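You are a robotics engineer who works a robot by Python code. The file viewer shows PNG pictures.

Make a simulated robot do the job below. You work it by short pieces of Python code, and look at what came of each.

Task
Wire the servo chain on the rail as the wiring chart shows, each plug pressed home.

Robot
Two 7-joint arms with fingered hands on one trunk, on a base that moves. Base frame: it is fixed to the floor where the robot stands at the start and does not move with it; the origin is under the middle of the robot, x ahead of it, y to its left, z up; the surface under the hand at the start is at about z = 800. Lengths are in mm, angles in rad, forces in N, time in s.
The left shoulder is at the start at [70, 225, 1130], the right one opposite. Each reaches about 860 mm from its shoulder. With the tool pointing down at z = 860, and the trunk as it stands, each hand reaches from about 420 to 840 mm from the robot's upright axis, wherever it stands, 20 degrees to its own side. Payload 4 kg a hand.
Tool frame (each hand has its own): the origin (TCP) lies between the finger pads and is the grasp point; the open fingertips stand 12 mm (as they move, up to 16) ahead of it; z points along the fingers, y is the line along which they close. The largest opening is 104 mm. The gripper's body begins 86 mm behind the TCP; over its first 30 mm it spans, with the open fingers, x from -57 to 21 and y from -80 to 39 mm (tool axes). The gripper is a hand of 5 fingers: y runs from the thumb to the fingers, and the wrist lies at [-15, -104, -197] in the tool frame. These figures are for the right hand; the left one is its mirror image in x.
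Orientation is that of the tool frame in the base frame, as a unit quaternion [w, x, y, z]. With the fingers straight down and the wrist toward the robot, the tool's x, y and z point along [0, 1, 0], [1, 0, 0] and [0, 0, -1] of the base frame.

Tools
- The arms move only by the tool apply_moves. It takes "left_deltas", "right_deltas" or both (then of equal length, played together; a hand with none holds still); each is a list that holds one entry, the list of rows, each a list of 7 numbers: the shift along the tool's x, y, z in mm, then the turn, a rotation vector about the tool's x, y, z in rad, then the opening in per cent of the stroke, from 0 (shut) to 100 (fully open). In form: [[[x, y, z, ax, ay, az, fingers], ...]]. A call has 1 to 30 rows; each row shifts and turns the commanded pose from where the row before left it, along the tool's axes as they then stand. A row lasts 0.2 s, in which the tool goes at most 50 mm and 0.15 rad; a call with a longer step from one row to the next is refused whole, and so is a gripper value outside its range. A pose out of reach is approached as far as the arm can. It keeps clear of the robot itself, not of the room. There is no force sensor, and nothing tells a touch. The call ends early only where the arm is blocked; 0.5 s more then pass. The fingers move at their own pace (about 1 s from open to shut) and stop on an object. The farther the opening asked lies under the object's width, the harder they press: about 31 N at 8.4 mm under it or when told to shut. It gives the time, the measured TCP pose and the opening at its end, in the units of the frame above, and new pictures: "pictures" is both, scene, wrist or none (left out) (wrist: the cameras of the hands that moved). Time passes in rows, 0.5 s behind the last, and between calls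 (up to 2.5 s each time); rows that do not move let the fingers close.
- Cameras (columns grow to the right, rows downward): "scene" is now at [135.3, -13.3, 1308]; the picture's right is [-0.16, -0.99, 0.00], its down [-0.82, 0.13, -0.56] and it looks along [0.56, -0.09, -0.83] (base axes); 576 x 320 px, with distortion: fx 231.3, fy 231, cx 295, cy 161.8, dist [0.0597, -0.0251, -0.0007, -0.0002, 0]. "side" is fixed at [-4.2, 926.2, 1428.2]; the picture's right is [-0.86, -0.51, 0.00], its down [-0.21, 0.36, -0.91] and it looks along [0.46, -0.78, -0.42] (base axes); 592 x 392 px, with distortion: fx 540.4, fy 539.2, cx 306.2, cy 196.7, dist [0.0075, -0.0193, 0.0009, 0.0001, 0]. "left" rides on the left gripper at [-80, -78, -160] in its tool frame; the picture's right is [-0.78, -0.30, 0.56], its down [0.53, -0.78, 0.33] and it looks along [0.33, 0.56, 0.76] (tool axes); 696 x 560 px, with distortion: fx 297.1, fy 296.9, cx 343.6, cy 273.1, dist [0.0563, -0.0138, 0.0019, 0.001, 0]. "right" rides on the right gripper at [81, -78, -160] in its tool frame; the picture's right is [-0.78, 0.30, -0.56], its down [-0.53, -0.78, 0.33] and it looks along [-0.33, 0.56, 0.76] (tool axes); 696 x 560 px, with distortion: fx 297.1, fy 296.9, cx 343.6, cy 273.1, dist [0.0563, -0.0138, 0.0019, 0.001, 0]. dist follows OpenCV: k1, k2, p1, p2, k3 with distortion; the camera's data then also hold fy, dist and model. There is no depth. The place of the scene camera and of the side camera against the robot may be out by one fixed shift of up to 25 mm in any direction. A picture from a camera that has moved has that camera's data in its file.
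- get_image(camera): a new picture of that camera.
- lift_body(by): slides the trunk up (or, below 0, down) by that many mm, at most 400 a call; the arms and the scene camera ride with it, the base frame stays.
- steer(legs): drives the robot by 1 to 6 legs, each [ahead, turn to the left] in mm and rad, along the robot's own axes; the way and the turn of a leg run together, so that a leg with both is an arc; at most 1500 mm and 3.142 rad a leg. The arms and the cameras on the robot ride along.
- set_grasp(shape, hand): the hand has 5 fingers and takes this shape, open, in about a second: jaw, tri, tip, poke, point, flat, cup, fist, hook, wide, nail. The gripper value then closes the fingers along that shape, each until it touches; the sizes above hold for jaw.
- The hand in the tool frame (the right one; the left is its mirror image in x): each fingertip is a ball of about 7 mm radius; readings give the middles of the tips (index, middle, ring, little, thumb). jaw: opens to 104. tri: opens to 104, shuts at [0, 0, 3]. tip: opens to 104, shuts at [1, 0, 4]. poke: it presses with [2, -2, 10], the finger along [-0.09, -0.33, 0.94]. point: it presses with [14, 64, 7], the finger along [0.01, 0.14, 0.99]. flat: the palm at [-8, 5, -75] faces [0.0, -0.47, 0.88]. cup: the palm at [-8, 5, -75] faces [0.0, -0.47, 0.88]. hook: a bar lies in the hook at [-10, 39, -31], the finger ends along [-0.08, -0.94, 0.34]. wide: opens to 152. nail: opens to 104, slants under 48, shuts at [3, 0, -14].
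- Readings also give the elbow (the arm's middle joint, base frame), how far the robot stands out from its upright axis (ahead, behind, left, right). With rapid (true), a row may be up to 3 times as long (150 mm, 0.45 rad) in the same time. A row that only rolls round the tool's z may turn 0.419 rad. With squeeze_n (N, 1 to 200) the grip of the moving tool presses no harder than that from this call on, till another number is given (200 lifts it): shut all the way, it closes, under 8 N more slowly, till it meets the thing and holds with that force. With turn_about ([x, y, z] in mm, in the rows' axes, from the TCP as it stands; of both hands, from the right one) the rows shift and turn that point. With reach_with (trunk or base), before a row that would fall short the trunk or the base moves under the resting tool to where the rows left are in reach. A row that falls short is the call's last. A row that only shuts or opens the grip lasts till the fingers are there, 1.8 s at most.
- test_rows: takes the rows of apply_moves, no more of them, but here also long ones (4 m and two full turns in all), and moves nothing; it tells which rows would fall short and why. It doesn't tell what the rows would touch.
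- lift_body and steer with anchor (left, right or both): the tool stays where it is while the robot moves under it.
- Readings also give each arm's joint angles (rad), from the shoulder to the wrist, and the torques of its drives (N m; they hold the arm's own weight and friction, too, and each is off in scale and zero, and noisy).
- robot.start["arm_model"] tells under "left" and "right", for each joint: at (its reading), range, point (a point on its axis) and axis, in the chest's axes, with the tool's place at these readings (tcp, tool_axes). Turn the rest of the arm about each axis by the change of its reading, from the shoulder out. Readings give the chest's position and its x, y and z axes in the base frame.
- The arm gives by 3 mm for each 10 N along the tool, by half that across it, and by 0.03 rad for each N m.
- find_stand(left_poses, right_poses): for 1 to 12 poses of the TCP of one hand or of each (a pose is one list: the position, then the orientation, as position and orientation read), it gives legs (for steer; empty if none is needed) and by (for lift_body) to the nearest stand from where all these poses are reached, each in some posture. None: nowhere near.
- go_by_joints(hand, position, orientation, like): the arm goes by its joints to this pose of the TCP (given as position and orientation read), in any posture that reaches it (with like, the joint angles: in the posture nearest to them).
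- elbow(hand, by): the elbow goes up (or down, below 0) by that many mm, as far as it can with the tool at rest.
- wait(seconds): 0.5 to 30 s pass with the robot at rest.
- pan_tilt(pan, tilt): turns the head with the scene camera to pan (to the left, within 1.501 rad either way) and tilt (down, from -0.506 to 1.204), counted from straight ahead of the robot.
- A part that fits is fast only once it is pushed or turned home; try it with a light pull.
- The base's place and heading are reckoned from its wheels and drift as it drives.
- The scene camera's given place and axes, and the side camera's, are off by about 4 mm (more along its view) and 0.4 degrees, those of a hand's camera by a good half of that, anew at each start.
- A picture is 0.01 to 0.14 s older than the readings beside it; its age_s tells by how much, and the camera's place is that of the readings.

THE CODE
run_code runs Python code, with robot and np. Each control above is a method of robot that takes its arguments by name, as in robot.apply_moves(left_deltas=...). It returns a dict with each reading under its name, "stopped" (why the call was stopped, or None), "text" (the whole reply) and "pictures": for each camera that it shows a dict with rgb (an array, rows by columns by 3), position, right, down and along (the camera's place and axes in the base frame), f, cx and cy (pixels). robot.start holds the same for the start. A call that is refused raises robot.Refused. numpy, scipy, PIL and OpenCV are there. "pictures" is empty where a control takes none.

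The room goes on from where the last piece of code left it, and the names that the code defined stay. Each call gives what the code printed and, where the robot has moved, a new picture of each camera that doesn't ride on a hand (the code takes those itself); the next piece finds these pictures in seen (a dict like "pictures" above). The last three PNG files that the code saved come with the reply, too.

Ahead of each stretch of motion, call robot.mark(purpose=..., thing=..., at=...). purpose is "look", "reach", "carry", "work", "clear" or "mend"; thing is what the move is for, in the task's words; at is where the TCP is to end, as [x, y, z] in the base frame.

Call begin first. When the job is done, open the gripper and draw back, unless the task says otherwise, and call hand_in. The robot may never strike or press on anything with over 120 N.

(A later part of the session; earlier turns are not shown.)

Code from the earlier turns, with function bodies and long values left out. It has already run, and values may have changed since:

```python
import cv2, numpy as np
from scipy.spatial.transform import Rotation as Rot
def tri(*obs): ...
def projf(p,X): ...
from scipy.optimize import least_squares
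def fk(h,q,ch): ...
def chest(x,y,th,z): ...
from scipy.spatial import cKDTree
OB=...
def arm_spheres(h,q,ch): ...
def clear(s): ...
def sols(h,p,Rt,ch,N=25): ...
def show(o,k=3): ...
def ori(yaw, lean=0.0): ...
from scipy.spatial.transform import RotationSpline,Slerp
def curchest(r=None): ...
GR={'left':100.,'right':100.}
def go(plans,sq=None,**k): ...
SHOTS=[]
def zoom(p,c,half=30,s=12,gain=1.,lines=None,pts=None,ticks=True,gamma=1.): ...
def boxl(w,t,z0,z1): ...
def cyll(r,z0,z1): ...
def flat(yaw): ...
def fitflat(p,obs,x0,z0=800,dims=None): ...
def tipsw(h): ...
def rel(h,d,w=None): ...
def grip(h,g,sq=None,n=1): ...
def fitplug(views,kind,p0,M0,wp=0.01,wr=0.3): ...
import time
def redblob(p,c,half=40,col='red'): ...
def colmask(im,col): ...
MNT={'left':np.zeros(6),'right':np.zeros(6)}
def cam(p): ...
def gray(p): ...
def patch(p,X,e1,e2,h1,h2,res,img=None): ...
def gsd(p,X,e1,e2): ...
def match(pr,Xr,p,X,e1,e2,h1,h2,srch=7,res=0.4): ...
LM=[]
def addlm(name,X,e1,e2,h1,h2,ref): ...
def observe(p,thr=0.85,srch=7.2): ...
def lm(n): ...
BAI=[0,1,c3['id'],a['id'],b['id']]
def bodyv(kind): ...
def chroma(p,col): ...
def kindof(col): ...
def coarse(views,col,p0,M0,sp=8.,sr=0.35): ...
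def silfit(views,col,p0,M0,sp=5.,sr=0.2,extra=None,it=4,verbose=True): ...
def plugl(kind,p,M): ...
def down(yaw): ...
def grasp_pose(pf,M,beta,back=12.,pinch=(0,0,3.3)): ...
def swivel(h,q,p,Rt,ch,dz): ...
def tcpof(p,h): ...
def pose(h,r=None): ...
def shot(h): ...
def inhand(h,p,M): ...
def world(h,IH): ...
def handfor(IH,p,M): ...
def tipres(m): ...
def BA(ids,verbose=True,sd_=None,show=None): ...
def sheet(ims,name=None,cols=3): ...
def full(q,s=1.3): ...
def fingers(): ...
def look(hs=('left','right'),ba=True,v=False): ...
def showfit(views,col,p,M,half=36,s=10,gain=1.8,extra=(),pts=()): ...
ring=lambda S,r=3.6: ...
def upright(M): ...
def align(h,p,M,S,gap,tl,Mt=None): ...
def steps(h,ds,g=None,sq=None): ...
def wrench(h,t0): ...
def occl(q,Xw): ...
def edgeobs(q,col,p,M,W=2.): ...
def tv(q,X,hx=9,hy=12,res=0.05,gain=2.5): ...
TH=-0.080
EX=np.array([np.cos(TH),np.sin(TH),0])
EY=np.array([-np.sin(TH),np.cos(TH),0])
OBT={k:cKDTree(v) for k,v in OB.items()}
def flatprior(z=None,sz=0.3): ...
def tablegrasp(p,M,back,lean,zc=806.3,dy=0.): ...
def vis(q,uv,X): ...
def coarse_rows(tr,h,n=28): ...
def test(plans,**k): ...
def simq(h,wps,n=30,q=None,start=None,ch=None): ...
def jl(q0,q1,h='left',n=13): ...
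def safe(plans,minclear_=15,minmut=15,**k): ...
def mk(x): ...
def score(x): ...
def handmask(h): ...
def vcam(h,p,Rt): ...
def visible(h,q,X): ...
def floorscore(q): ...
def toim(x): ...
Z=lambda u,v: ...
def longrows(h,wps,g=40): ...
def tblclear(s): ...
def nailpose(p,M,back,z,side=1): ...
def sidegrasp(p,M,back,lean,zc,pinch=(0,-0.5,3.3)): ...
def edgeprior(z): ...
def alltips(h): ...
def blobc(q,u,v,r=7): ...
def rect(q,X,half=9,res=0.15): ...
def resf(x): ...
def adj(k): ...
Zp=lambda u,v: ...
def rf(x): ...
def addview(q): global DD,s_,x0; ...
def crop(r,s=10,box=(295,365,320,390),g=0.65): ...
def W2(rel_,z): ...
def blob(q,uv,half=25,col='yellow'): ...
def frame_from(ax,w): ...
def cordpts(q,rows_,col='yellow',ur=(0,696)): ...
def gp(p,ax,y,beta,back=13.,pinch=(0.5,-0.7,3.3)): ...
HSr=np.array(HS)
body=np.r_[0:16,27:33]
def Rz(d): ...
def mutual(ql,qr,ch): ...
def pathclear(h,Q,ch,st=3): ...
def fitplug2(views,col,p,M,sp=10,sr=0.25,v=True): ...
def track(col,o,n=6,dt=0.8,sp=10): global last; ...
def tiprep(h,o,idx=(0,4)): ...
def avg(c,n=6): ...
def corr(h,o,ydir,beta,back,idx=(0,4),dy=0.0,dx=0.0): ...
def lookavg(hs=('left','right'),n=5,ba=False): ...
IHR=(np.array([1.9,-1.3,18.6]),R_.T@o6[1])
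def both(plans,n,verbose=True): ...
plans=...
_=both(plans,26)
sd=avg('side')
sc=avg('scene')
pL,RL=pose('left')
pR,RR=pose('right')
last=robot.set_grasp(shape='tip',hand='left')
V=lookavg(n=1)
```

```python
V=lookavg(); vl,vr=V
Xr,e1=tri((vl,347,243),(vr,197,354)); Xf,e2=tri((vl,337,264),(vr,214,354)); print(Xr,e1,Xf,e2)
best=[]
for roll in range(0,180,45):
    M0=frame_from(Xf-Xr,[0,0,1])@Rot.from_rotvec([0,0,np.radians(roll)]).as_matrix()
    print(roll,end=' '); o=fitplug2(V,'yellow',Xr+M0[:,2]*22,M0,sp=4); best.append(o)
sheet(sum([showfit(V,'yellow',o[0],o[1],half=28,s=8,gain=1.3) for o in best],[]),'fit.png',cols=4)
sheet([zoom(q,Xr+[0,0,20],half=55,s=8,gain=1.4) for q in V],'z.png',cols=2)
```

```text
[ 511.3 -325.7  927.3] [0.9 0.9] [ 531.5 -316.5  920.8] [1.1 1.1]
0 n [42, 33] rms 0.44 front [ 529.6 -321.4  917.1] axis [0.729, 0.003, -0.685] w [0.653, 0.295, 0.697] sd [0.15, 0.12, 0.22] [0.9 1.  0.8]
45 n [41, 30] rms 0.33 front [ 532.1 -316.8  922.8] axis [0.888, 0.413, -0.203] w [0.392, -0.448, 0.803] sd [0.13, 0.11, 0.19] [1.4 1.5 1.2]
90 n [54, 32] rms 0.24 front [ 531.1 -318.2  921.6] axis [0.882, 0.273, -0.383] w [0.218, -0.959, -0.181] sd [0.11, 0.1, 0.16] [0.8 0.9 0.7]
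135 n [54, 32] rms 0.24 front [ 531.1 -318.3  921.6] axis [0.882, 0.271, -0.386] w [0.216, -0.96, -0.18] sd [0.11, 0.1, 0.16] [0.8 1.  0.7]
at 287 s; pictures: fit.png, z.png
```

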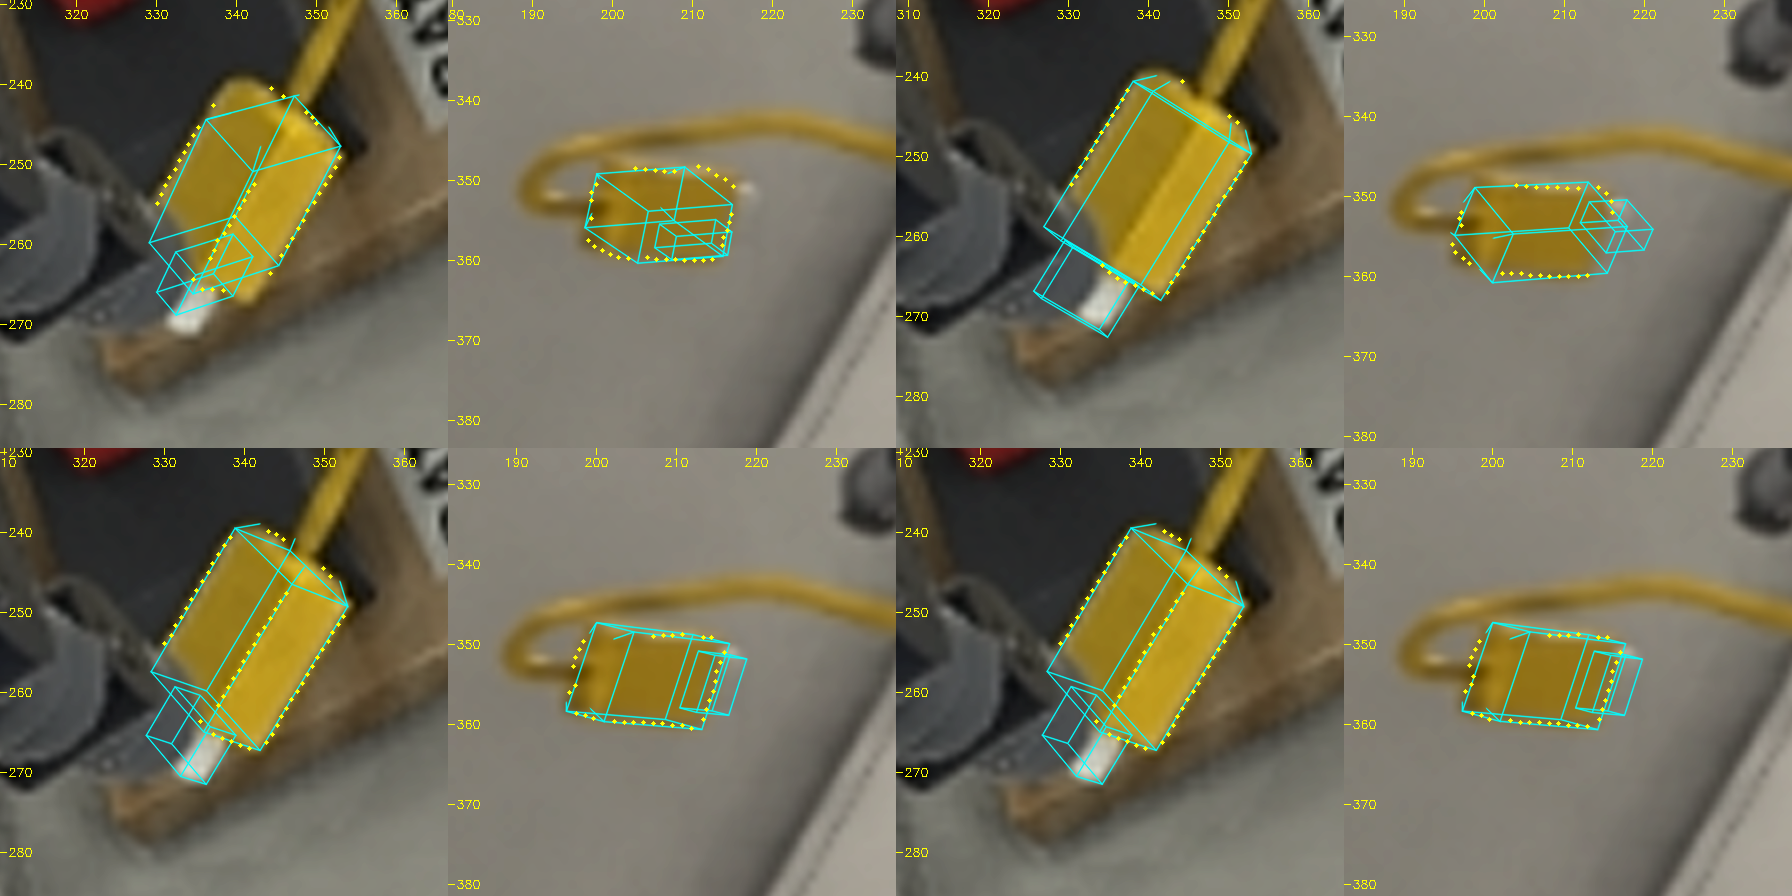

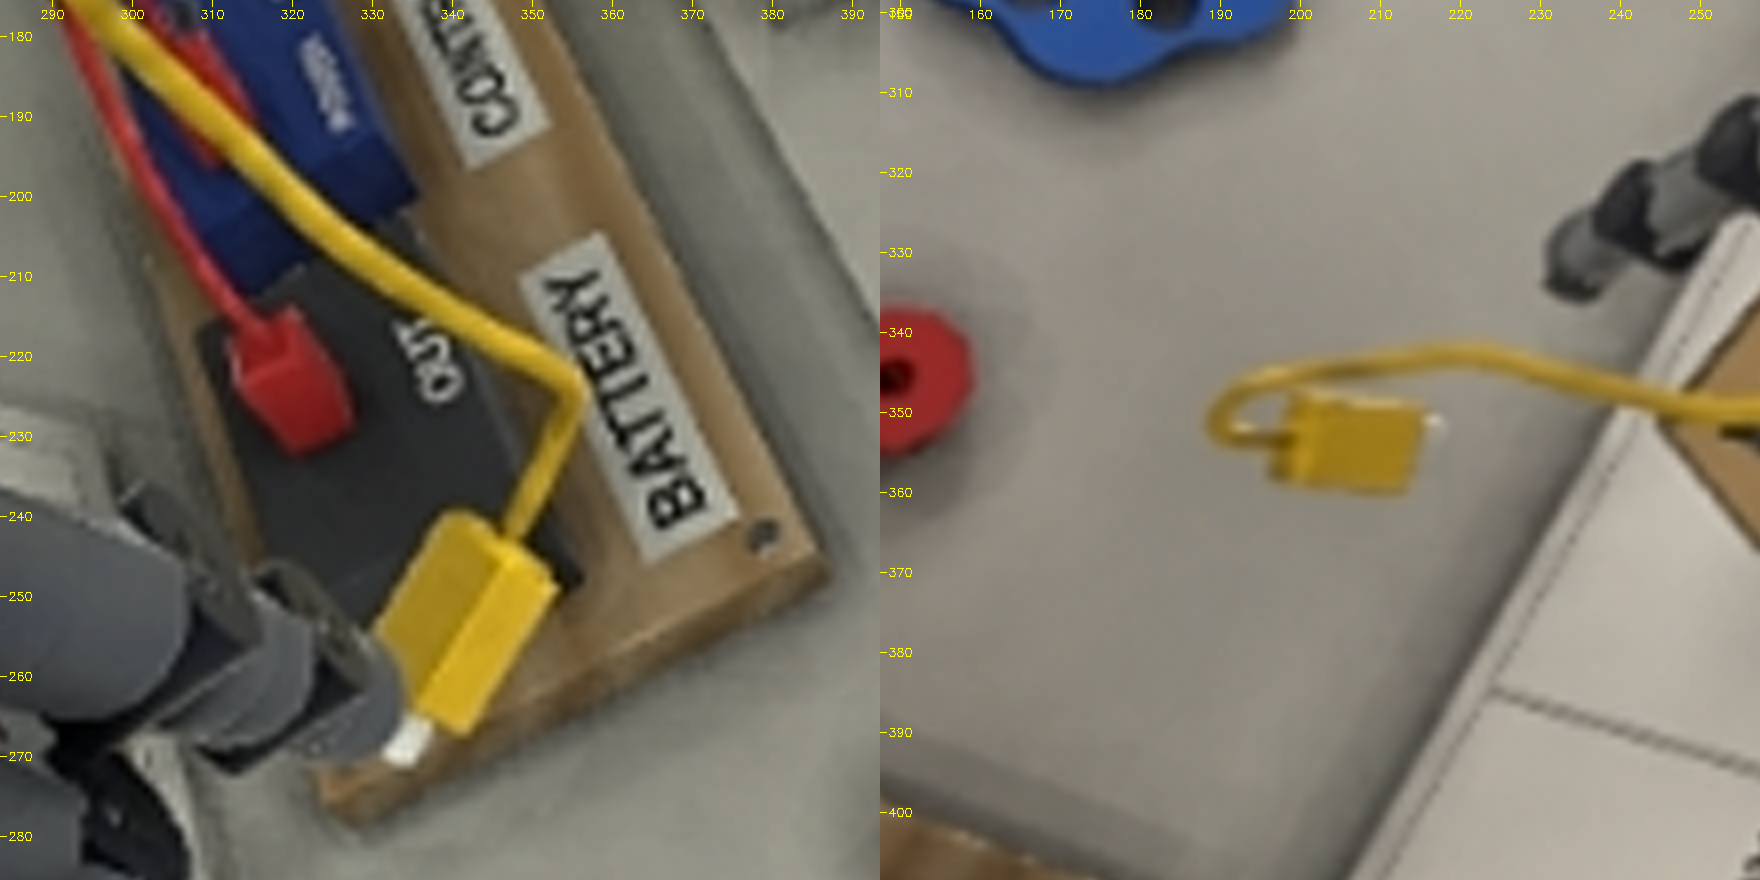

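```python
pA,MA=best[2]
wA=MA[:,0]*np.sign(-MA[1,0])
pg,Rg=gp(pA,MA[:,2],wA,-8,back=15,pinch=(-0.5,-0.7,3.3)); print(pg,np.round(Rg,2))
pre=pg-Rg[:,2]*40-Rg[:,0]*8
pL,RL=pose('left')
mid=(np.array([478.,-275,962]),Slerp([0,1],Rot.from_matrix([RL,Rg]))(0.55).as_matrix())
e,mg,Q,L_=simq('left',[mid,(pre,Rg),(pg,Rg)],n=20); print(e,mg,L_,pathclear('left',Q,curchest())); print(np.round(Q[::2],2))
show(sols('left',pg,Rg,curchest()),4)
for b in (-8,0,15):
    print('bus',b); show(sols('left',np.array([526.1,-561.1,852]),ori(-90,b),curchest()),2)
for zc in (1280,1250):
    print('bus',zc); show(sols('left',np.array([526.1,-561.1,852]),ori(-90,-8),chest(132,-305.6,-0.096,zc)),2)
    print('bin'); show(sols('right',np.array([512.2,-728.3,856]),ori(90,10),chest(132,-305.6,-0.096,zc)),2)
```

```text
[ 515.1 -323.9  928.6] [[ 0.3  0.2  0.9]
 [-0.1 -1.   0.3]
 [ 0.9 -0.2 -0.2]]
0.0001327114148024251 0.05829527250921451 10.934452134434435 (49.11212559463888, 'chart')
[[ 1.1  0.9 -1.5  1.9  1.8 -1.  -0.7]
 [ 1.1  0.9 -1.6  2.1  1.5 -0.9 -0.5]
 [ 1.1  0.9 -1.6  2.2  1.1 -0.9 -0.2]
 [ 1.1  0.9 -1.6  2.4  0.7 -1.  -0. ]
 [ 0.9  0.8 -1.6  2.4  0.4 -1.1  0.1]
 [ 0.9  0.7 -1.7  2.5  0.1 -1.3  0.2]
 [ 0.8  0.6 -1.8  2.4 -0.3 -1.5  0.1]
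 [ 0.7  0.5 -1.9  2.2 -0.6 -1.6  0.1]
 [ 0.7  0.4 -2.   2.1 -0.8 -1.6  0.1]
 [ 0.7  0.3 -2.   2.  -0.8 -1.6  0.1]]
  n 22
   (64, 'chart') 0.47 [-0.43, 0.14, -0.76, 2.04, 2.11, 0.57, 2.47] [ 106.   -44.9 1013.1]
   (64, 'chart') 0.47 [0.63, 0.42, -1.89, 2.04, -0.78, -1.5, 0.11] [ 414.2   12.1 1065. ]
   (64, 'chart') 0.47 [0.48, 0.46, -1.73, 2.04, -0.85, -1.39, 0.0] [ 375.3   25.8 1045.6]
   (64, 'chart') 0.41 [0.76, 0.37, -2.03, 2.04, -0.71, -1.6, 0.21] [ 446.    -5.7 1084.9]
bus -8
  n 19
   (10, 'chart') 0.33 [0.92, -0.07, -1.62, 1.25, 0.92, -0.73, -0.2] [ 481.5 -155.7 1118.4]
   (10, 'chart') 0.33 [0.98, -0.07, -1.69, 1.25, 0.96, -0.68, -0.14] [ 491.  -158.1 1132. ]
bus 0
  n 14
   (29, 'chart') 0.31 [0.98, -0.09, -1.66, 1.15, 1.24, -0.7, -0.33] [ 491.1 -165.3 1135.1]
   (29, 'chart') 0.31 [0.91, -0.09, -1.55, 1.15, 1.16, -0.77, -0.37] [ 479.6 -163.5 1118.8]
bus 15
  n 15
   (46, 'cyc') 0.22 [0.91, -0.18, -1.45, 0.87, 1.53, -0.91, -0.66] [ 473.  -191.4 1122.9]
   (46, 'cyc') 0.22 [0.98, -0.18, -1.59, 0.87, 1.68, -0.84, -0.66] [ 484.  -191.5 1137.9]
bus 1280
  n 19
   (10, 'chart') 0.35 [0.91, -0.05, -1.5, 1.34, 0.9, -0.85, -0.21] [ 478.7 -149.8 1079.6]
   (10, 'chart') 0.35 [0.93, -0.05, -1.52, 1.34, 0.91, -0.84, -0.2] [ 481.5 -149.8 1083.3]
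bin
  n 17
   (20, 'chart') 0.41 [1.44, 1.3, -2.15, 1.57, 2.46, -0.74, -2.02] [ 250.4 -858.3 1255.3]
   (12, 'chart') 0.57 [1.1, 1.34, -1.73, 1.57, 2.3, -0.8, -1.93] [ 233.5 -859.1 1233.9]
bus 1250
  n 15
   (10, 'chart') 0.36 [0.91, -0.05, -1.43, 1.4, 0.88, -0.95, -0.21] [ 480.2 -148.1 1051.1]
   (10, 'chart') 0.36 [1.05, -0.04, -1.6, 1.4, 0.97, -0.83, -0.09] [ 503.9 -148.  1086.3]
bin
  n 19
   (12, 'chart') 0.43 [1.51, 1.36, -2.13, 1.63, 2.37, -0.79, -1.92] [ 234. -862. 1234.]
   (5, 'chart') 0.58 [1.27, 1.38, -1.85, 1.63, 2.29, -0.83, -1.87] [ 225.  -862.4 1220.8]
at 287 s; pictures: none, as the robot has not moved
```

```python
def cordtrace(qa,pts_a,qb,pts_b):
    # match polyline a to polyline b by closest rays
    pb=np.vstack([np.linspace(pts_b[i],pts_b[i+1],30) for i in range(len(pts_b)-1)]); out=[]
    for a in pts_a:
        c=[tri((qa,*a),(qb,*b)) for b in pb]; k=int(np.argmin([x[1].sum() for x in c])); out.append(c[k][0]); 
    return np.array(out)
Xk,e=tri((vl,355.5,223.5),(vr,189,351.5)); print(Xk,e)
CA=cordtrace(vl,[(340,215.5),(325,205),(312,192),(296,178),(270,147)],vr,[(189,351),(192,347),(198,345),(210,343.5),(221,342.5),(235,346),(250,349.5),(275,345),(300,338)]); print(np.round(CA))
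CPa=np.vstack([pA-MA[:,2]*22,Xk,CA[:3],[518,-325,1050],[512,-328,1200]]); CDa=np.vstack([np.linspace(CPa[i],CPa[i+1],10) for i in range(len(CPa)-1)])
HSl=HSr*np.array([-1,1,1,1])
for b in (-8,-4,0,4):
    p,R=gp(pA,MA[:,2],wA,b,back=15.5,pinch=(-0.5,-0.7,3.3)); loc=(CDa-p)@R
    print(b,round((np.linalg.norm(loc[:,None]-HSl[None,body,:3],axis=2)-HSl[body,3]).min(),1),np.round(loc[[0,10,20,30,40,50]]).tolist())
```

```text
[ 496.1 -328.5  941.3] [0.1 0.1]
[[ 503. -318.  971.]
 [ 508. -317.  990.]
 [ 510. -318. 1006.]
 [ 513. -320. 1021.]
 [ 515. -324. 1046.]]
-8 6.3 [[0.0, -1.0, -3.0], [7.0, -2.0, -22.0], [36.0, -16.0, -20.0], [56.0, -20.0, -20.0], [71.0, -21.0, -23.0], [116.0, -20.0, -28.0]]
-4 6.3 [[-0.0, -1.0, -3.0], [5.0, -2.0, -22.0], [34.0, -16.0, -23.0], [54.0, -20.0, -24.0], [69.0, -21.0, -27.0], [114.0, -20.0, -36.0]]
0 6.1 [[-0.0, -1.0, -3.0], [4.0, -2.0, -22.0], [32.0, -16.0, -25.0], [52.0, -20.0, -28.0], [66.0, -21.0, -32.0], [111.0, -20.0, -44.0]]
4 6.0 [[-1.0, -1.0, -3.0], [2.0, -2.0, -23.0], [30.0, -16.0, -27.0], [49.0, -20.0, -31.0], [64.0, -21.0, -37.0], [107.0, -20.0, -52.0]]
at 287 s; pictures: none, as the robot has not moved
```

```python
pg,Rg=gp(pA,MA[:,2],wA,2,back=15.5,pinch=(-0.5,-0.7,3.3)); pre=pg-Rg[:,2]*32-Rg[:,0]*6
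ch=curchest(); rng=np.random.default_rng(0); res=[]; t0=time.time()
CDall=np.vstack([CDa,pA-MA[:,2]*10,pA+MA[:,2]*5])
def cordclear(h,Q,ch,CD):
    m=1e9
    for q in Q:
        p,R=fk(h,q,ch)[:2]; H=(HSl if h=='left' else HSr).copy(); H[16:26,1]*=1.0; H[16:19,1]-=10; H[21:24,1]+=10
        loc=(CD-p)@R; m=min(m,(np.linalg.norm(loc[:,None]-H[None,:,:3],axis=2)-H[:,3]).min())
    return m
while time.time()-t0<20:
    pm=np.array([rng.uniform(450,510),rng.uniform(-310,-240),rng.uniform(900,970)]); f=rng.uniform(0.35,0.85)
    Wp=[(pm,Slerp([0,1],Rot.from_matrix([RL,Rg]))(f).as_matrix()),(pre,Rg)]
    e,mg,Q,L_=simq('left',Wp,n=16)
    if e<0.005: res.append((mg,L_,cordclear('left',Q,ch,CDall),pathclear('left',Q,ch)[0],f,pm,Wp))
res.sort(key=lambda r:r[1]-15*min(r[0],0.25)-0.2*min(r[2],14))
for r_ in res[:5]: print(np.round(r_[:5],2),np.round(r_[5]))
```

```text
[ 0.2  9.  14.5 49.   0.7] [ 480. -251.  900.]
[ 0.2  9.  12.7 49.   0.5] [ 475. -252.  901.]
[ 0.2  9.  16.3 49.   0.8] [ 474. -246.  903.]
[ 0.2  9.  13.9 49.   0.7] [ 476. -274.  914.]
[ 0.1  9.  16.3 49.   0.3] [ 462. -244.  907.]
at 287 s; pictures: none, as the robot has not moved
```

```python
Wp=res[3][6]
robot.mark(purpose='reach',thing='yellow cable (its hanging plug)',at=[float(x) for x in pg])
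safe({'left':[Wp[0]+(32,),Wp[1]+(28,)]},n=15)
V=lookavg()
oA=fitplug2(V,'yellow',pA,MA,sp=3,sr=0.15)
tp=tiprep('left',oA)
sheet(showfit(V,'yellow',oA[0],oA[1],half=40,s=10,gain=1.3,pts=tp),'fit.png',cols=2)
```

```text
rows 15 ikerr 0.0002 mutual 126
  left clear (49, 'chart', 15) low 901 q [0.57, 0.4, -1.81, 2.15, -0.65, -1.56, 0.06] elbow [ 401.8    4.9 1053.6]
left err [-1.7  1.8 -0.5] [-0.17, 0.38, -0.12]
left [484.4, -332.2, 936.8] open 31.2 q [0.546, 0.412, -1.784, 2.159, -0.656, -1.536, 0.033] elb [395.3, 10.7, 1050.1]
n [55, 28] rms 0.28 front [ 529.5 -316.9  919.5] axis [0.872, 0.319, -0.37] w [0.261, -0.945, -0.199] sd [0.15, 0.07, 0.06] [0.6 0.4 0.6]
  tip in plug [ 19.1   1.9 -49. ]
  tip in plug [-24.5   3.  -47. ]
at 291 s; pictures: scene, side, fit.png
```

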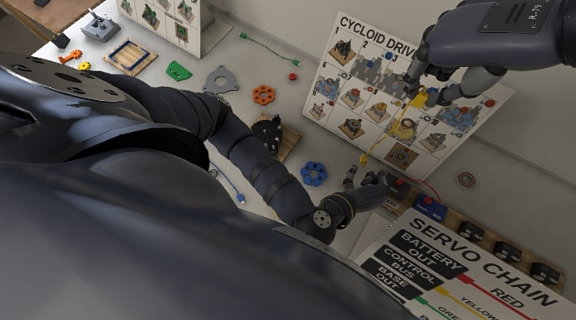

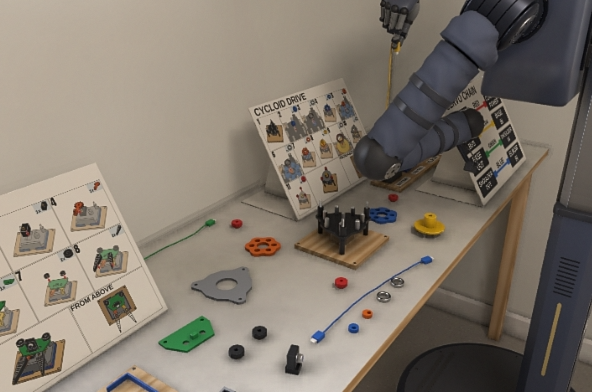

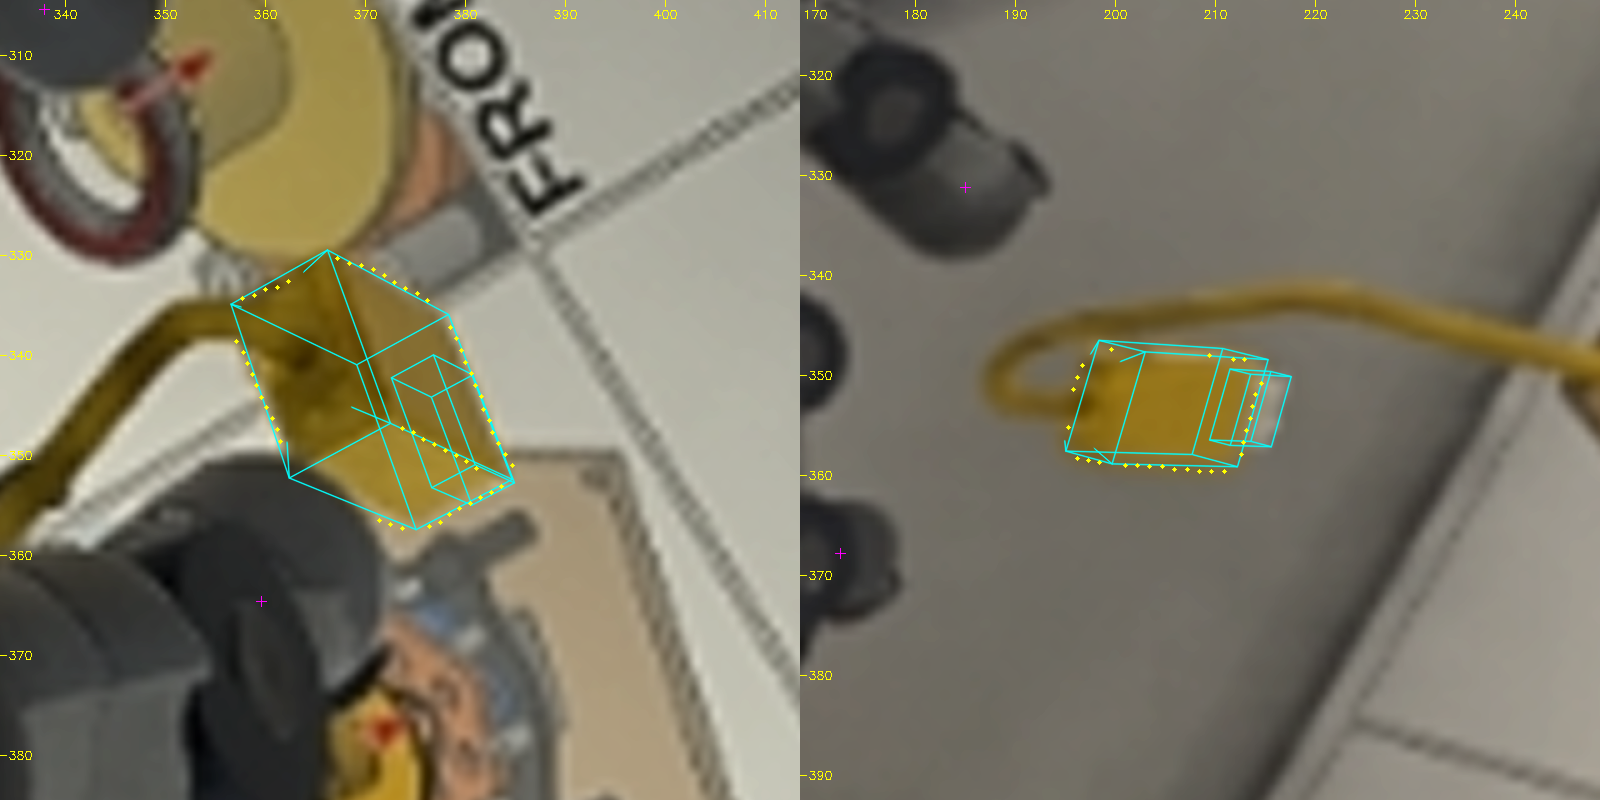

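```python
wA=oA[1][:,0]*np.sign(-oA[1][1,0])
pg,Rg=corr('left',oA,wA,2,15.5)
p_,R_=pose('left'); print(np.round(R_.T@(pg-p_),1),np.degrees(Rot.from_matrix(R_.T@Rg).as_rotvec()))
go({'left':[(pg-Rg[:,2]*12-Rg[:,0]*1.0,Rg,25),(pg,Rg,23)]},n=6)
V=lookavg()
oA2=fitplug2(V,'yellow',oA[0],oA[1],sp=3,sr=0.1)
tp=tiprep('left',oA2)
sheet(showfit(V,'yellow',oA2[0],oA2[1],half=40,s=10,gain=1.3,pts=tp),'fit.png',cols=2)
```

```text
[ 4.8  1.5 32.7] [ 3.   0.6 -0.1]
left err [ 0.1 -0.8  0.7] [0.19, -0.08, -0.12]
left [513.7, -323.2, 928.2] open 26.3 q [0.579, 0.417, -1.752, 2.093, -0.616, -1.515, 0.052] elb [403.0, 7.9, 1056.8]
n [58, 27] rms 0.27 front [ 529.2 -318.   920. ] axis [0.866, 0.343, -0.364] w [0.305, -0.939, -0.157] sd [0.16, 0.05, 0.04] [0.6 0.4 0.6]
  tip in plug [ 18.9   0.6 -14.9]
  tip in plug [-19.6  -2.  -15.9]
at 292 s; pictures: scene, side, fit.png
```

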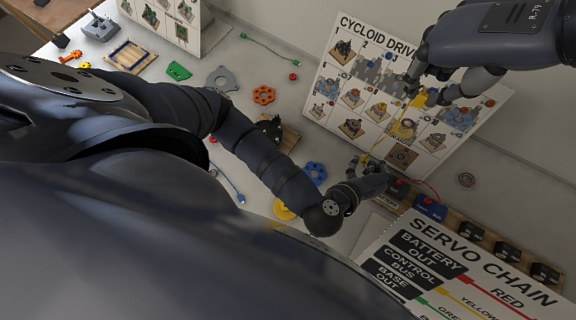

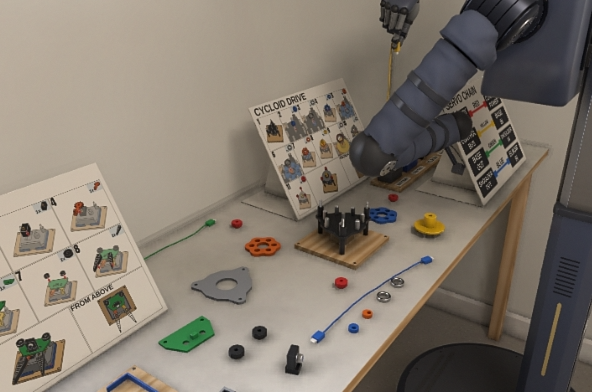

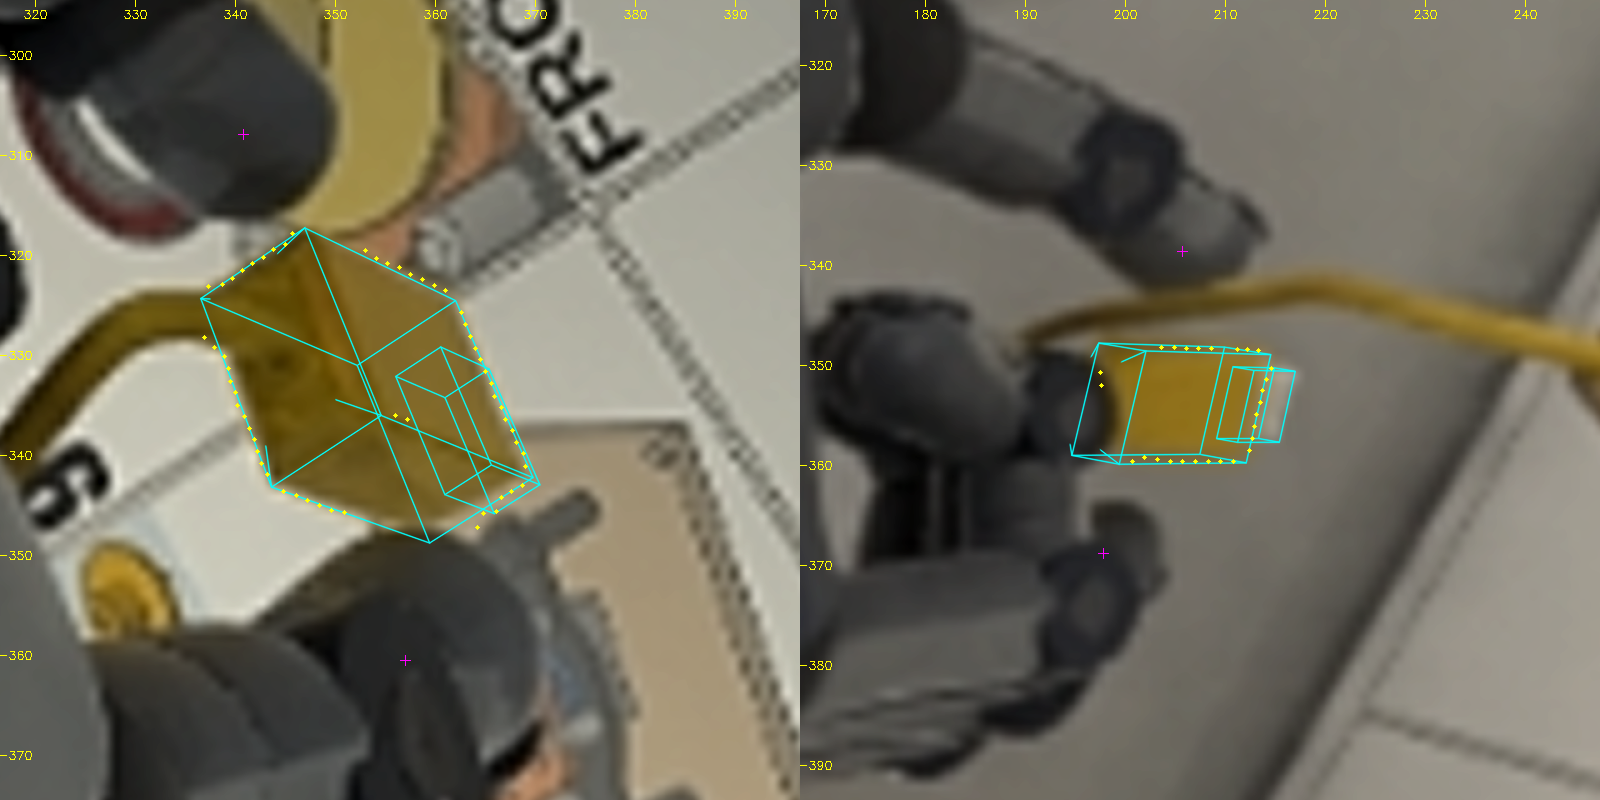

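```python
grip('left',0,7)
V=lookavg()
oA3=fitplug2(V,'yellow',oA2[0],oA2[1],sp=2,sr=0.15)
tp=tiprep('left',oA3)
p_,R_=pose('left'); IHL=(R_.T@(oA3[0]-p_),R_.T@oA3[1]); print(np.round(IHL[0],1)); print(np.round(IHL[1]*100))
pR,RR=pose('right')
def pinchprior(h,sd=0.3):
    tp=[alltips(h)[i] for i in (0,4)]; mid=(tp[0]+tp[1])/2
    return lambda p,M: np.array([(M[:,0]@(mid-p))/sd])
c=coarse([V[1]],'yellow',pR+RR@IHR[0],RR@IHR[1],sp=1.5,sr=0.2)
oB=silfit([V[1]],'yellow',c[0],c[1],extra=pinchprior('right',0.5)); tq=tiprep('right',oB)
IHR=(RR.T@(oB[0]-pR),RR.T@oB[1]); print(np.round(IHR[0],1)); print(np.round(IHR[1]*100))
sheet(showfit(V,'yellow',oA3[0],oA3[1],half=30,s=10,gain=1.3,pts=tp)+showfit([V[1]],'yellow',oB[0],oB[1],half=30,s=10,gain=1.3,pts=tq),'fit.png',cols=3)
```

```text
left opening 12.0 [-1.6, 9.8, 3.8] [-0.5, -15.1, 2.2] [513.5, -323.4, 928.3]
n [46, 29] rms 0.31 front [ 528.4 -316.7  920.4] axis [0.871, 0.329, -0.366] w [0.268, -0.941, -0.206] sd [0.15, 0.07, 0.05] [0.7 0.4 0.7]
  tip in plug [ 11.6   0.4 -14.7]
  tip in plug [-13.3  -0.7 -16. ]
[-0.7 -2.  18.3]
[[  -0. -100.    3.]
 [ 100.   -0.   -1.]
 [   1.    3.  100.]]
n [37] rms 0.38 front [ 496.  -330.3 1193.4] axis [-0.1, -0.084, -0.991] w [0.275, 0.955, -0.109] sd [0.45, 0.29, 0.6] [0.9 0.8 1.5]
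  tip in plug [ 11.2  -1.4 -12.6]
  tip in plug [-11.3   3.6 -11.7]
[ 5.6 -2.6 15.9]
[[-17. -95.  27.]
 [ 97. -21. -10.]
 [ 15.  24.  96.]]
at 294 s; pictures: scene, side, fit.png
```

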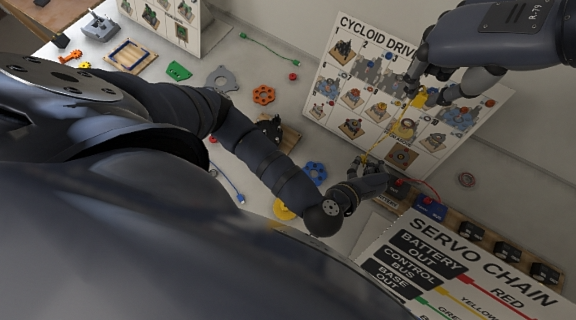

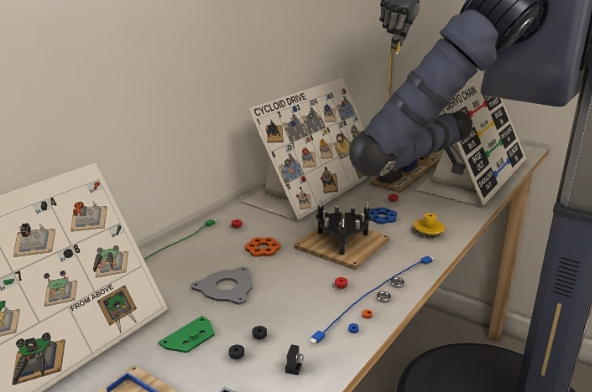

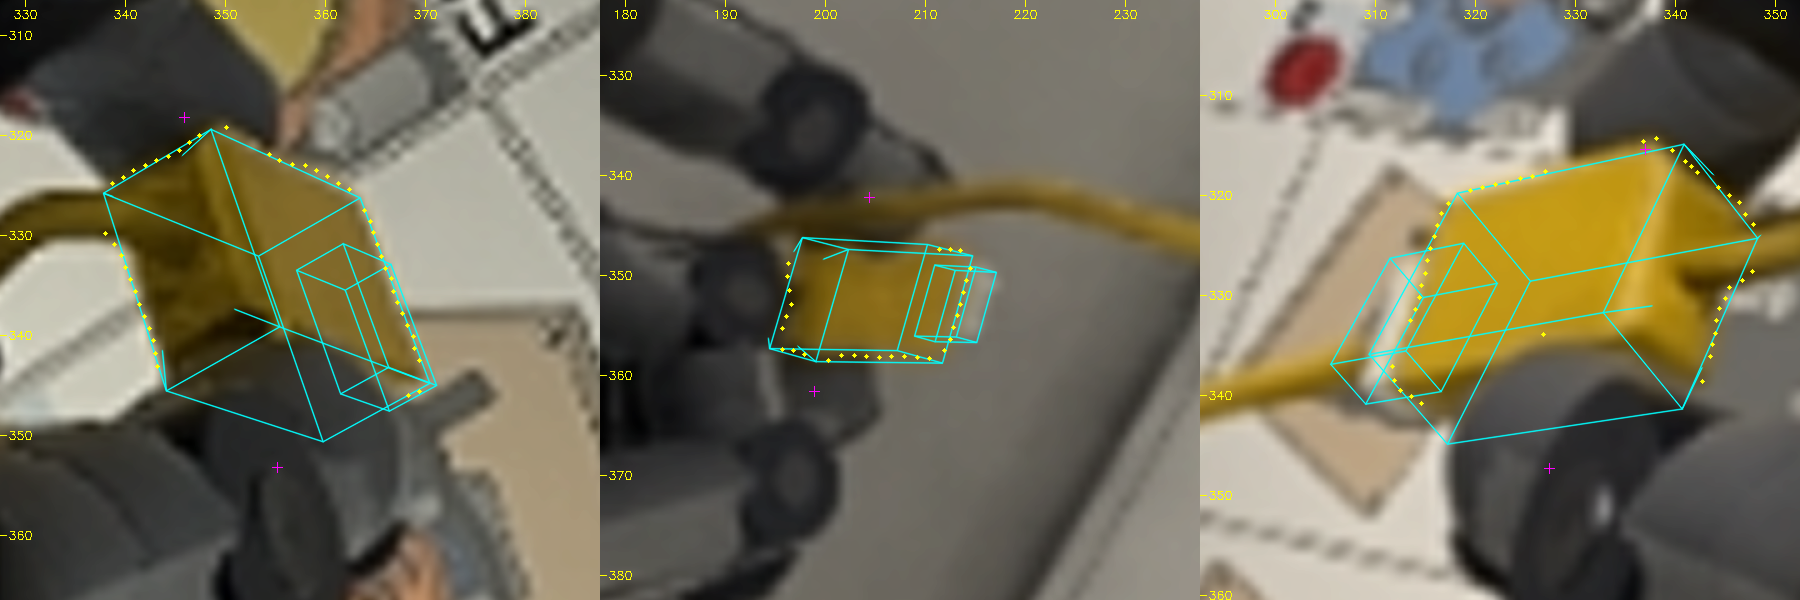

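```python
print({k:(v if k!='obs' else (type(v),len(v))) for k,v in LM[0].items()})
print([(l['n'],np.round(l['X']).astype(int).tolist()) for l in LM])
print(len(SHOTS))
ids=[s['id'] for s in SHOTS if s['id']>100 and s['tcp'][0][0]>400]
seenpos=set(); NEW=[]
for i in ids:
    s=SHOTS[i]; key=(s['hand'],)+tuple(np.round(np.array(s['position'])/15))
    if key in seenpos: continue
    seenpos.add(key); n=observe(s); print(i,s['hand'],np.round(s['position']),n)
    if n>=4: NEW.append(i)
```

```text
{'n': 'cyc0', 'X': array([ 757.9, -195.9, 1048.6]), 'e1': array([-0.1, -1. ,  0. ]), 'e2': array([ 0.5, -0.1,  0.9]), 'h': (14, 14), 'ref': 0, 'uv': array([360.4, 281.8]), 'obs': (<class 'dict'>, 10)}
[('cyc0', [758, -196, 1049]), ('cyc1', [746, -311, 1050]), ('cyc2', [762, -159, 1049]), ('cyc3', [752, -249, 1049]), ('cyc4', [767, -123, 1050]), ('cyc5', [650, -266, 876]), ('cyc6', [696, -259, 954]), ('cyc7', [704, -180, 954]), ('cyc8', [747, -152, 1022]), ('cyc9', [644, -234, 860]), ('cyc10', [722, -430, 1030]), ('cyc11', [678, -432, 954]), ('cyc12', [668, -372, 926]), ('cyc13', [732, -350, 1032]), ('cyc14', [736, -241, 1019]), ('cyc15', [662, -158, 877]), ('cyc16', [651, -123, 850]), ('cyc17', [687, -345, 954]), ('cyc18', [698, -154, 937]), ('cyc19', [710, -487, 1019]), ('cyc20', [640, -384, 880]), ('cyc21', [734, -178, 1005]), ('cyc22', [629, -221, 832]), ('cyc23', [720, -160, 976]), ('cyc24', [689, -228, 937]), ('cyc25', [672, -110, 886]), ('cyc26', [715, -394, 1011]), ('cyc27', [627, -447, 870]), ('cyc28', [633, -291, 851]), ('cyc29', [638, -415, 882]), ('cyc30', [647, -346, 884]), ('cyc31', [736, -128, 999]), ('cyc32', [664, -468, 937]), ('cyc33', [682, -308, 938]), ('cyc34', [721, -265, 997]), ('cyc35', [726, -315, 1016]), ('cyc36', [708, -232, 969]), ('cyc37', [675, -189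, 905]), ('cyc38', [666, -270, 905]), ('cyc39', [699, -313, 969]), ('cyc40', [617, -415, 847]), ('cyc41', [671, -500, 954]), ('cyc42', [703, -454, 1001]), ('cyc43', [628, -262, 837]), ('cyc44', [702, -357, 982]), ('lBAT1', [490, -415, 812]), ('lBAT2', [485, -451, 813]), ('lCON1', [482, -517, 813]), ('lCON2', [477, -556, 813]), ('lELB1', [474, -627, 813]), ('lELB2', [469, -668, 813]), ('lBAS1', [466, -720, 813]), ('lBAS2', [462, -754, 813]), ('lSHO1', [459, -808, 814]), ('lSHO2', [455, -846, 810]), ('bat', [535, -436, 845]), ('tOUT', [513, -435, 844]), ('pwr', [529, -521, 835]), ('bus', [526, -561, 835]), ('tPWR', [506, -519, 835]), ('tBUS', [504, -560, 835]), ('ein', [519, -639, 837]), ('tE', [502, -650, 837]), ('bin', [512, -728, 838]), ('bout', [510, -753, 837]), ('tB', [496, -741, 837])]
146
104 left [ 524. -263. 1482.] 24
105 right [ 515. -659. 1354.] 15
106 left [ 590. -268. 1582.] 33
107 right [ 424. -421. 1119.] 33
123 right [ 475. -409. 1104.] 30
127 right [ 473. -403. 1090.] 26
132 left [ 391. -203. 1097.] 16
133 right [ 385. -400. 1352.] 27
136 left [ 496. -150. 1142.] 17
140 left [ 291. -294.  947.] 32
142 left [ 321. -296.  936.] 30
at 294 s; pictures: none, as the robot has not moved
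```

```python
NEW=[104,105,106,107,123,127,132,133,136,140,142]
CS={i:cam(SHOTS[i]) for i in NEW}
c0=np.array([520.,-600,0])
def Tmap(x,X): return (X-c0)@Rz(np.degrees(x[2])).T+c0+np.array([x[0],x[1],0])
def rs(x):
    r=[]
    for k,i in enumerate(NEW):
        q=dict(CS[i]); D=x[3+6*k:9+6*k]; Rm=Rot.from_rotvec(D[3:]).as_matrix(); tc=q['tcp'][0]
        q['position']=tc+Rm@(np.array(q['position'])-tc)+D[:3]
        for n in ('right','down','along'): q[n]=Rm@np.array(q[n])
        L_=[l for l in LM if i in l['obs']]
        X=Tmap(x,np.array([l['X'] for l in L_])); uv=np.array([np.array(l['obs'][i])[:2] if not isinstance(l['obs'][i],tuple) else np.array(l['obs'][i][0]) for l in L_])
        r+=list(((np.array(projf(q,X))-uv)/0.4).ravel())+list(D[:3]/0.9)+list(D[3:]/0.002)
    return np.array(r)
print([l['obs'][104] for l in LM if 104 in l['obs']][:2])
s3=least_squares(rs,np.zeros(3+6*len(NEW)),loss='soft_l1'); print(s3.x[:3]*[1,1,57.3],s3.cost,len(s3.fun)); print(np.round(s3.x[3:].reshape(-1,6)*[1,1,1,57,57,57],1))
```

```text
[array([233.7, 446.7]), array([221.3, 468.3])]
[ 2.1 -1.2 -0.2] 27.189343880316784 632
[[-0.4  1.2 -0.2  0.   0.   0. ]
 [-0.1 -0.1  0.1 -0.   0.  -0. ]
 [-0.3 -0.4 -0.3 -0.   0.   0.1]
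 [ 0.4  0.6 -0.   0.   0.   0.1]
 [ 0.  -0.5  0.1 -0.1  0.  -0. ]
 [-0.2  0.9  1.  -0.1 -0.1  0. ]
 [ 0.5 -1.4  0.6  0.  -0.  -0.1]
 [-0.1  0.5 -0.1  0.   0.   0. ]
 [-0.2  0.2  0.   0.   0.  -0. ]
 [ 0.5 -1.5  0.7 -0.  -0.1 -0.1]
 [-0.1 -0.   0.4  0.  -0.1 -0. ]]
at 294 s; pictures: none, as the robot has not moved
```

```python
xr_=s3.x[:3].copy(); Rr_=Rz(np.degrees(xr_[2]))
for s in SHOTS[:89]:
    s['position']=Tmap(xr_,np.array(s['position'],float))
    for n in ('right','down','along'): s[n]=Rr_@np.array(s[n],float)
    if 'tcp' in s: s['tcp']=(Tmap(xr_,np.array(s['tcp'][0])),Rr_@s['tcp'][1])
for l in LM:
    l['X']=Tmap(xr_,l['X']); l['e1']=Rr_@l['e1']; l['e2']=Rr_@l['e2']
TH=TH+xr_[2]; EX=Rr_@EX; EY=Rr_@EY; print(TH,EX,EY)
for k in OB: OB[k]=Tmap(xr_,OB[k]); OBT[k]=cKDTree(OB[k])
for i in NEW: BAI.append(i)
t0=time.time(); BA(BAI,True,show=3); print(time.time()-t0)
for n in ('bus','ein','bin','bout','pwr'): print(n,np.round(lm(n)['X'],2))
print(MNT)
```

```text
-0.08323843033604368 [ 1.  -0.1  0. ] [0.1 1.  0. ]
left [ 2.  -2.8 -0.1] [-3.4  1.5  0.7] +- [0.1 0.1 0.2] [0.3 0.3 0.3]
right [-0.3 -1.   3.3] [-7.3  0.9 -0.4] +- [0.1 0.2 0.1] [0.3 0.4 0.3]
tips [-0.2  1.2  0.3  2.3 -0.3  0.2  0.7  1.7  0.8  2.9]
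136 left 17 0.07 [0.29, 0.28, -0.47] [ 0.1  1.2 -0.1]
140 left 32 0.07 [-0.58, -0.47, 0.63] [ 0.8 -1.1 -0.3]
142 left 30 0.07 [0.23, 0.09, -0.23] [-0.3 -0.3  0.9]
0.7735950946807861
bus [ 528.4 -562.   834.7]
ein [ 521.3 -639.7  837. ]
bin [ 513.9 -729.1  837.2]
bout [ 512.2 -754.2  837.2]
pwr [ 531.1 -522.4  834.3]
{'left': array([ 2. , -2.8, -0.1, -0. ,  0. ,  0. ]), 'right': array([-0.3, -1. ,  3.3, -0. ,  0. , -0. ])}
at 294 s; pictures: none, as the robot has not moved
```

```python
IHR=(np.array([1.9,-1.3,18.6]),frame_from([0.18,-0.04,0.98],[0.0,1,0.03]))
def hand_at(IH,S,gap,w):
    M=frame_from([0,0,-1],w); R=M@IH[1].T; return np.array(S)+np.array([0,0,gap])-R@IH[0],R
Sbin=lm('bin')['X'].copy(); Sbus=lm('bus')['X']+np.array([-0.4,-0.4,0])
hR,RRh=hand_at(IHR,Sbin,19,EY); hL,RLh=hand_at(IHL,Sbus,24,-EY); print(hR,hL)
def lerpR(A,B,f): return Slerp([0,1],Rot.from_matrix([A,B]))(f).as_matrix()
pL,RL=pose('left'); pR,RR=pose('right')
plans={'right':[(np.array([560.,-540,1140]),ori(90,4)),(np.array([578.,-715,1005]),ori(90,4)),(np.array([562.,-729,925]),lerpR(ori(90,4),RRh,0.6)),(hR,RRh)],
       'left':[(np.array([545.,-345,1005]),lerpR(RL,RLh,0.5)),(np.array([568.,-450,1012]),lerpR(RL,RLh,0.92)),(np.array([566.,-556,955]),RLh),(hL,RLh)]}
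out,mu,dd=both(plans,29)
ch=curchest()
for i in range(0,29,2): print(i,np.round(fk('left',out['left'][2][i],ch)[0]),np.round(fk('right',out['right'][2][i],ch)[0]))
```

```text
[ 512.4 -728.4  874.9] [ 529.1 -564.3  877. ]
right err 0.0001 margin 0.28 len 12.1 maxstep 0.09 (20.513744386474038, 'chart') [ 0.9  1.3 -1.6  1.5  2.3 -0.8 -2. ] j2max 1.32
left err 0.0000 margin 0.22 len 11.6 maxstep 0.12 (38.65601566569826, 'chart') [ 0.8 -0.1 -1.3  1.2  1.  -1.  -0.5] j2max 0.49
mutual 78 28 dist [284. 256. 235. 224. 222. 230. 237. 240. 239. 236. 218. 187. 172. 168. 165.] 165
0 [ 515. -323.  926.] [ 500. -328. 1210.]
2 [ 520. -326.  951.] [ 514. -370. 1202.]
4 [ 527. -328.  971.] [ 528. -411. 1191.]
6 [ 533. -333.  988.] [ 540. -451. 1178.]
8 [ 540. -339. 1000.] [ 550. -490. 1163.]
10 [ 546. -346. 1005.] [ 558. -527. 1146.]
12 [ 553. -362. 1008.] [ 563. -565. 1128.]
14 [ 560. -387. 1010.] [ 568. -607. 1106.]
16 [ 566. -418. 1012.] [ 573. -648. 1080.]
18 [ 568. -450. 1012.] [ 576. -683. 1052.]
20 [ 568. -491. 1002.] [ 578. -708. 1020.]
22 [ 567. -535.  979.] [ 576. -721.  984.]
24 [ 566. -557.  952.] [ 567. -728.  940.]
26 [ 553. -562.  919.] [ 548. -729.  904.]
28 [ 529. -564.  877.] [ 512. -728.  875.]
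at 294 s; pictures: none, as the robot has not moved
```

```python
robot.mark(purpose='carry',thing='yellow cable (to CONTROL BUS and BASE IN)',at=[float(x) for x in hR])
ok=safe(plans,n=30)
V=lookavg(ba=True)
toim(np.hstack([V[0]['rgb'],V[1]['rgb']])).save('l.png')
sheet([zoom(q,S_+[0,0,15],half=45,s=10,gain=1.6) for S_ in (Sbin,Sbus) for q in V],'fit.png',cols=2)
print(last['left_fingertips'][::4],last['right_fingertips'][::4]); print(clear(arm_spheres('right',np.array(last['right_joint angles']),curchest())))
```

```text
rows 30 ikerr 0.0001 mutual 78
  right clear (21, 'chart', 30) low 863 q [0.9, 1.32, -1.55, 1.51, 2.33, -0.82, -2.01] elbow [ 234.1 -856.9 1252.5]
  left clear (39, 'chart', 30) low 866 q [0.78, -0.12, -1.27, 1.18, 1.02, -0.98, -0.47] elbow [ 454.3 -168.  1089.3]
right err [-1.1 -2.9  1.6] [-0.38, -0.16, -0.24]
left err [-0.5  0.5  0.6] [0.01, 0.05, -0.0]
right [511.8, -731.3, 877.6] open 6.8 q [0.878, 1.319, -1.517, 1.52, 2.318, -0.824, -1.997] elb [228.5, -860.2, 1251.1]
left [529.1, -564.9, 877.0] open 11.3 q [0.935, -0.086, -1.499, 1.173, 1.21, -0.827, -0.389] elb [482.6, -161.3, 1124.8]
[[-1.6, 9.8, 3.8], [0.2, -13.9, 2.3]] [[1.5, 9.9, 5.1], [-0.7, -13.8, 3.2]]
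{'chart': 20.252243015900994, 'cyc': 213.55089557550954, 'grip': 1028.1751644855956, 'wallR': 83.1155950628017, 'wallB': 245.48517175398138, 'drive': 569.6325283464259}
at 300 s; pictures: scene, side, l.png, fit.png
```

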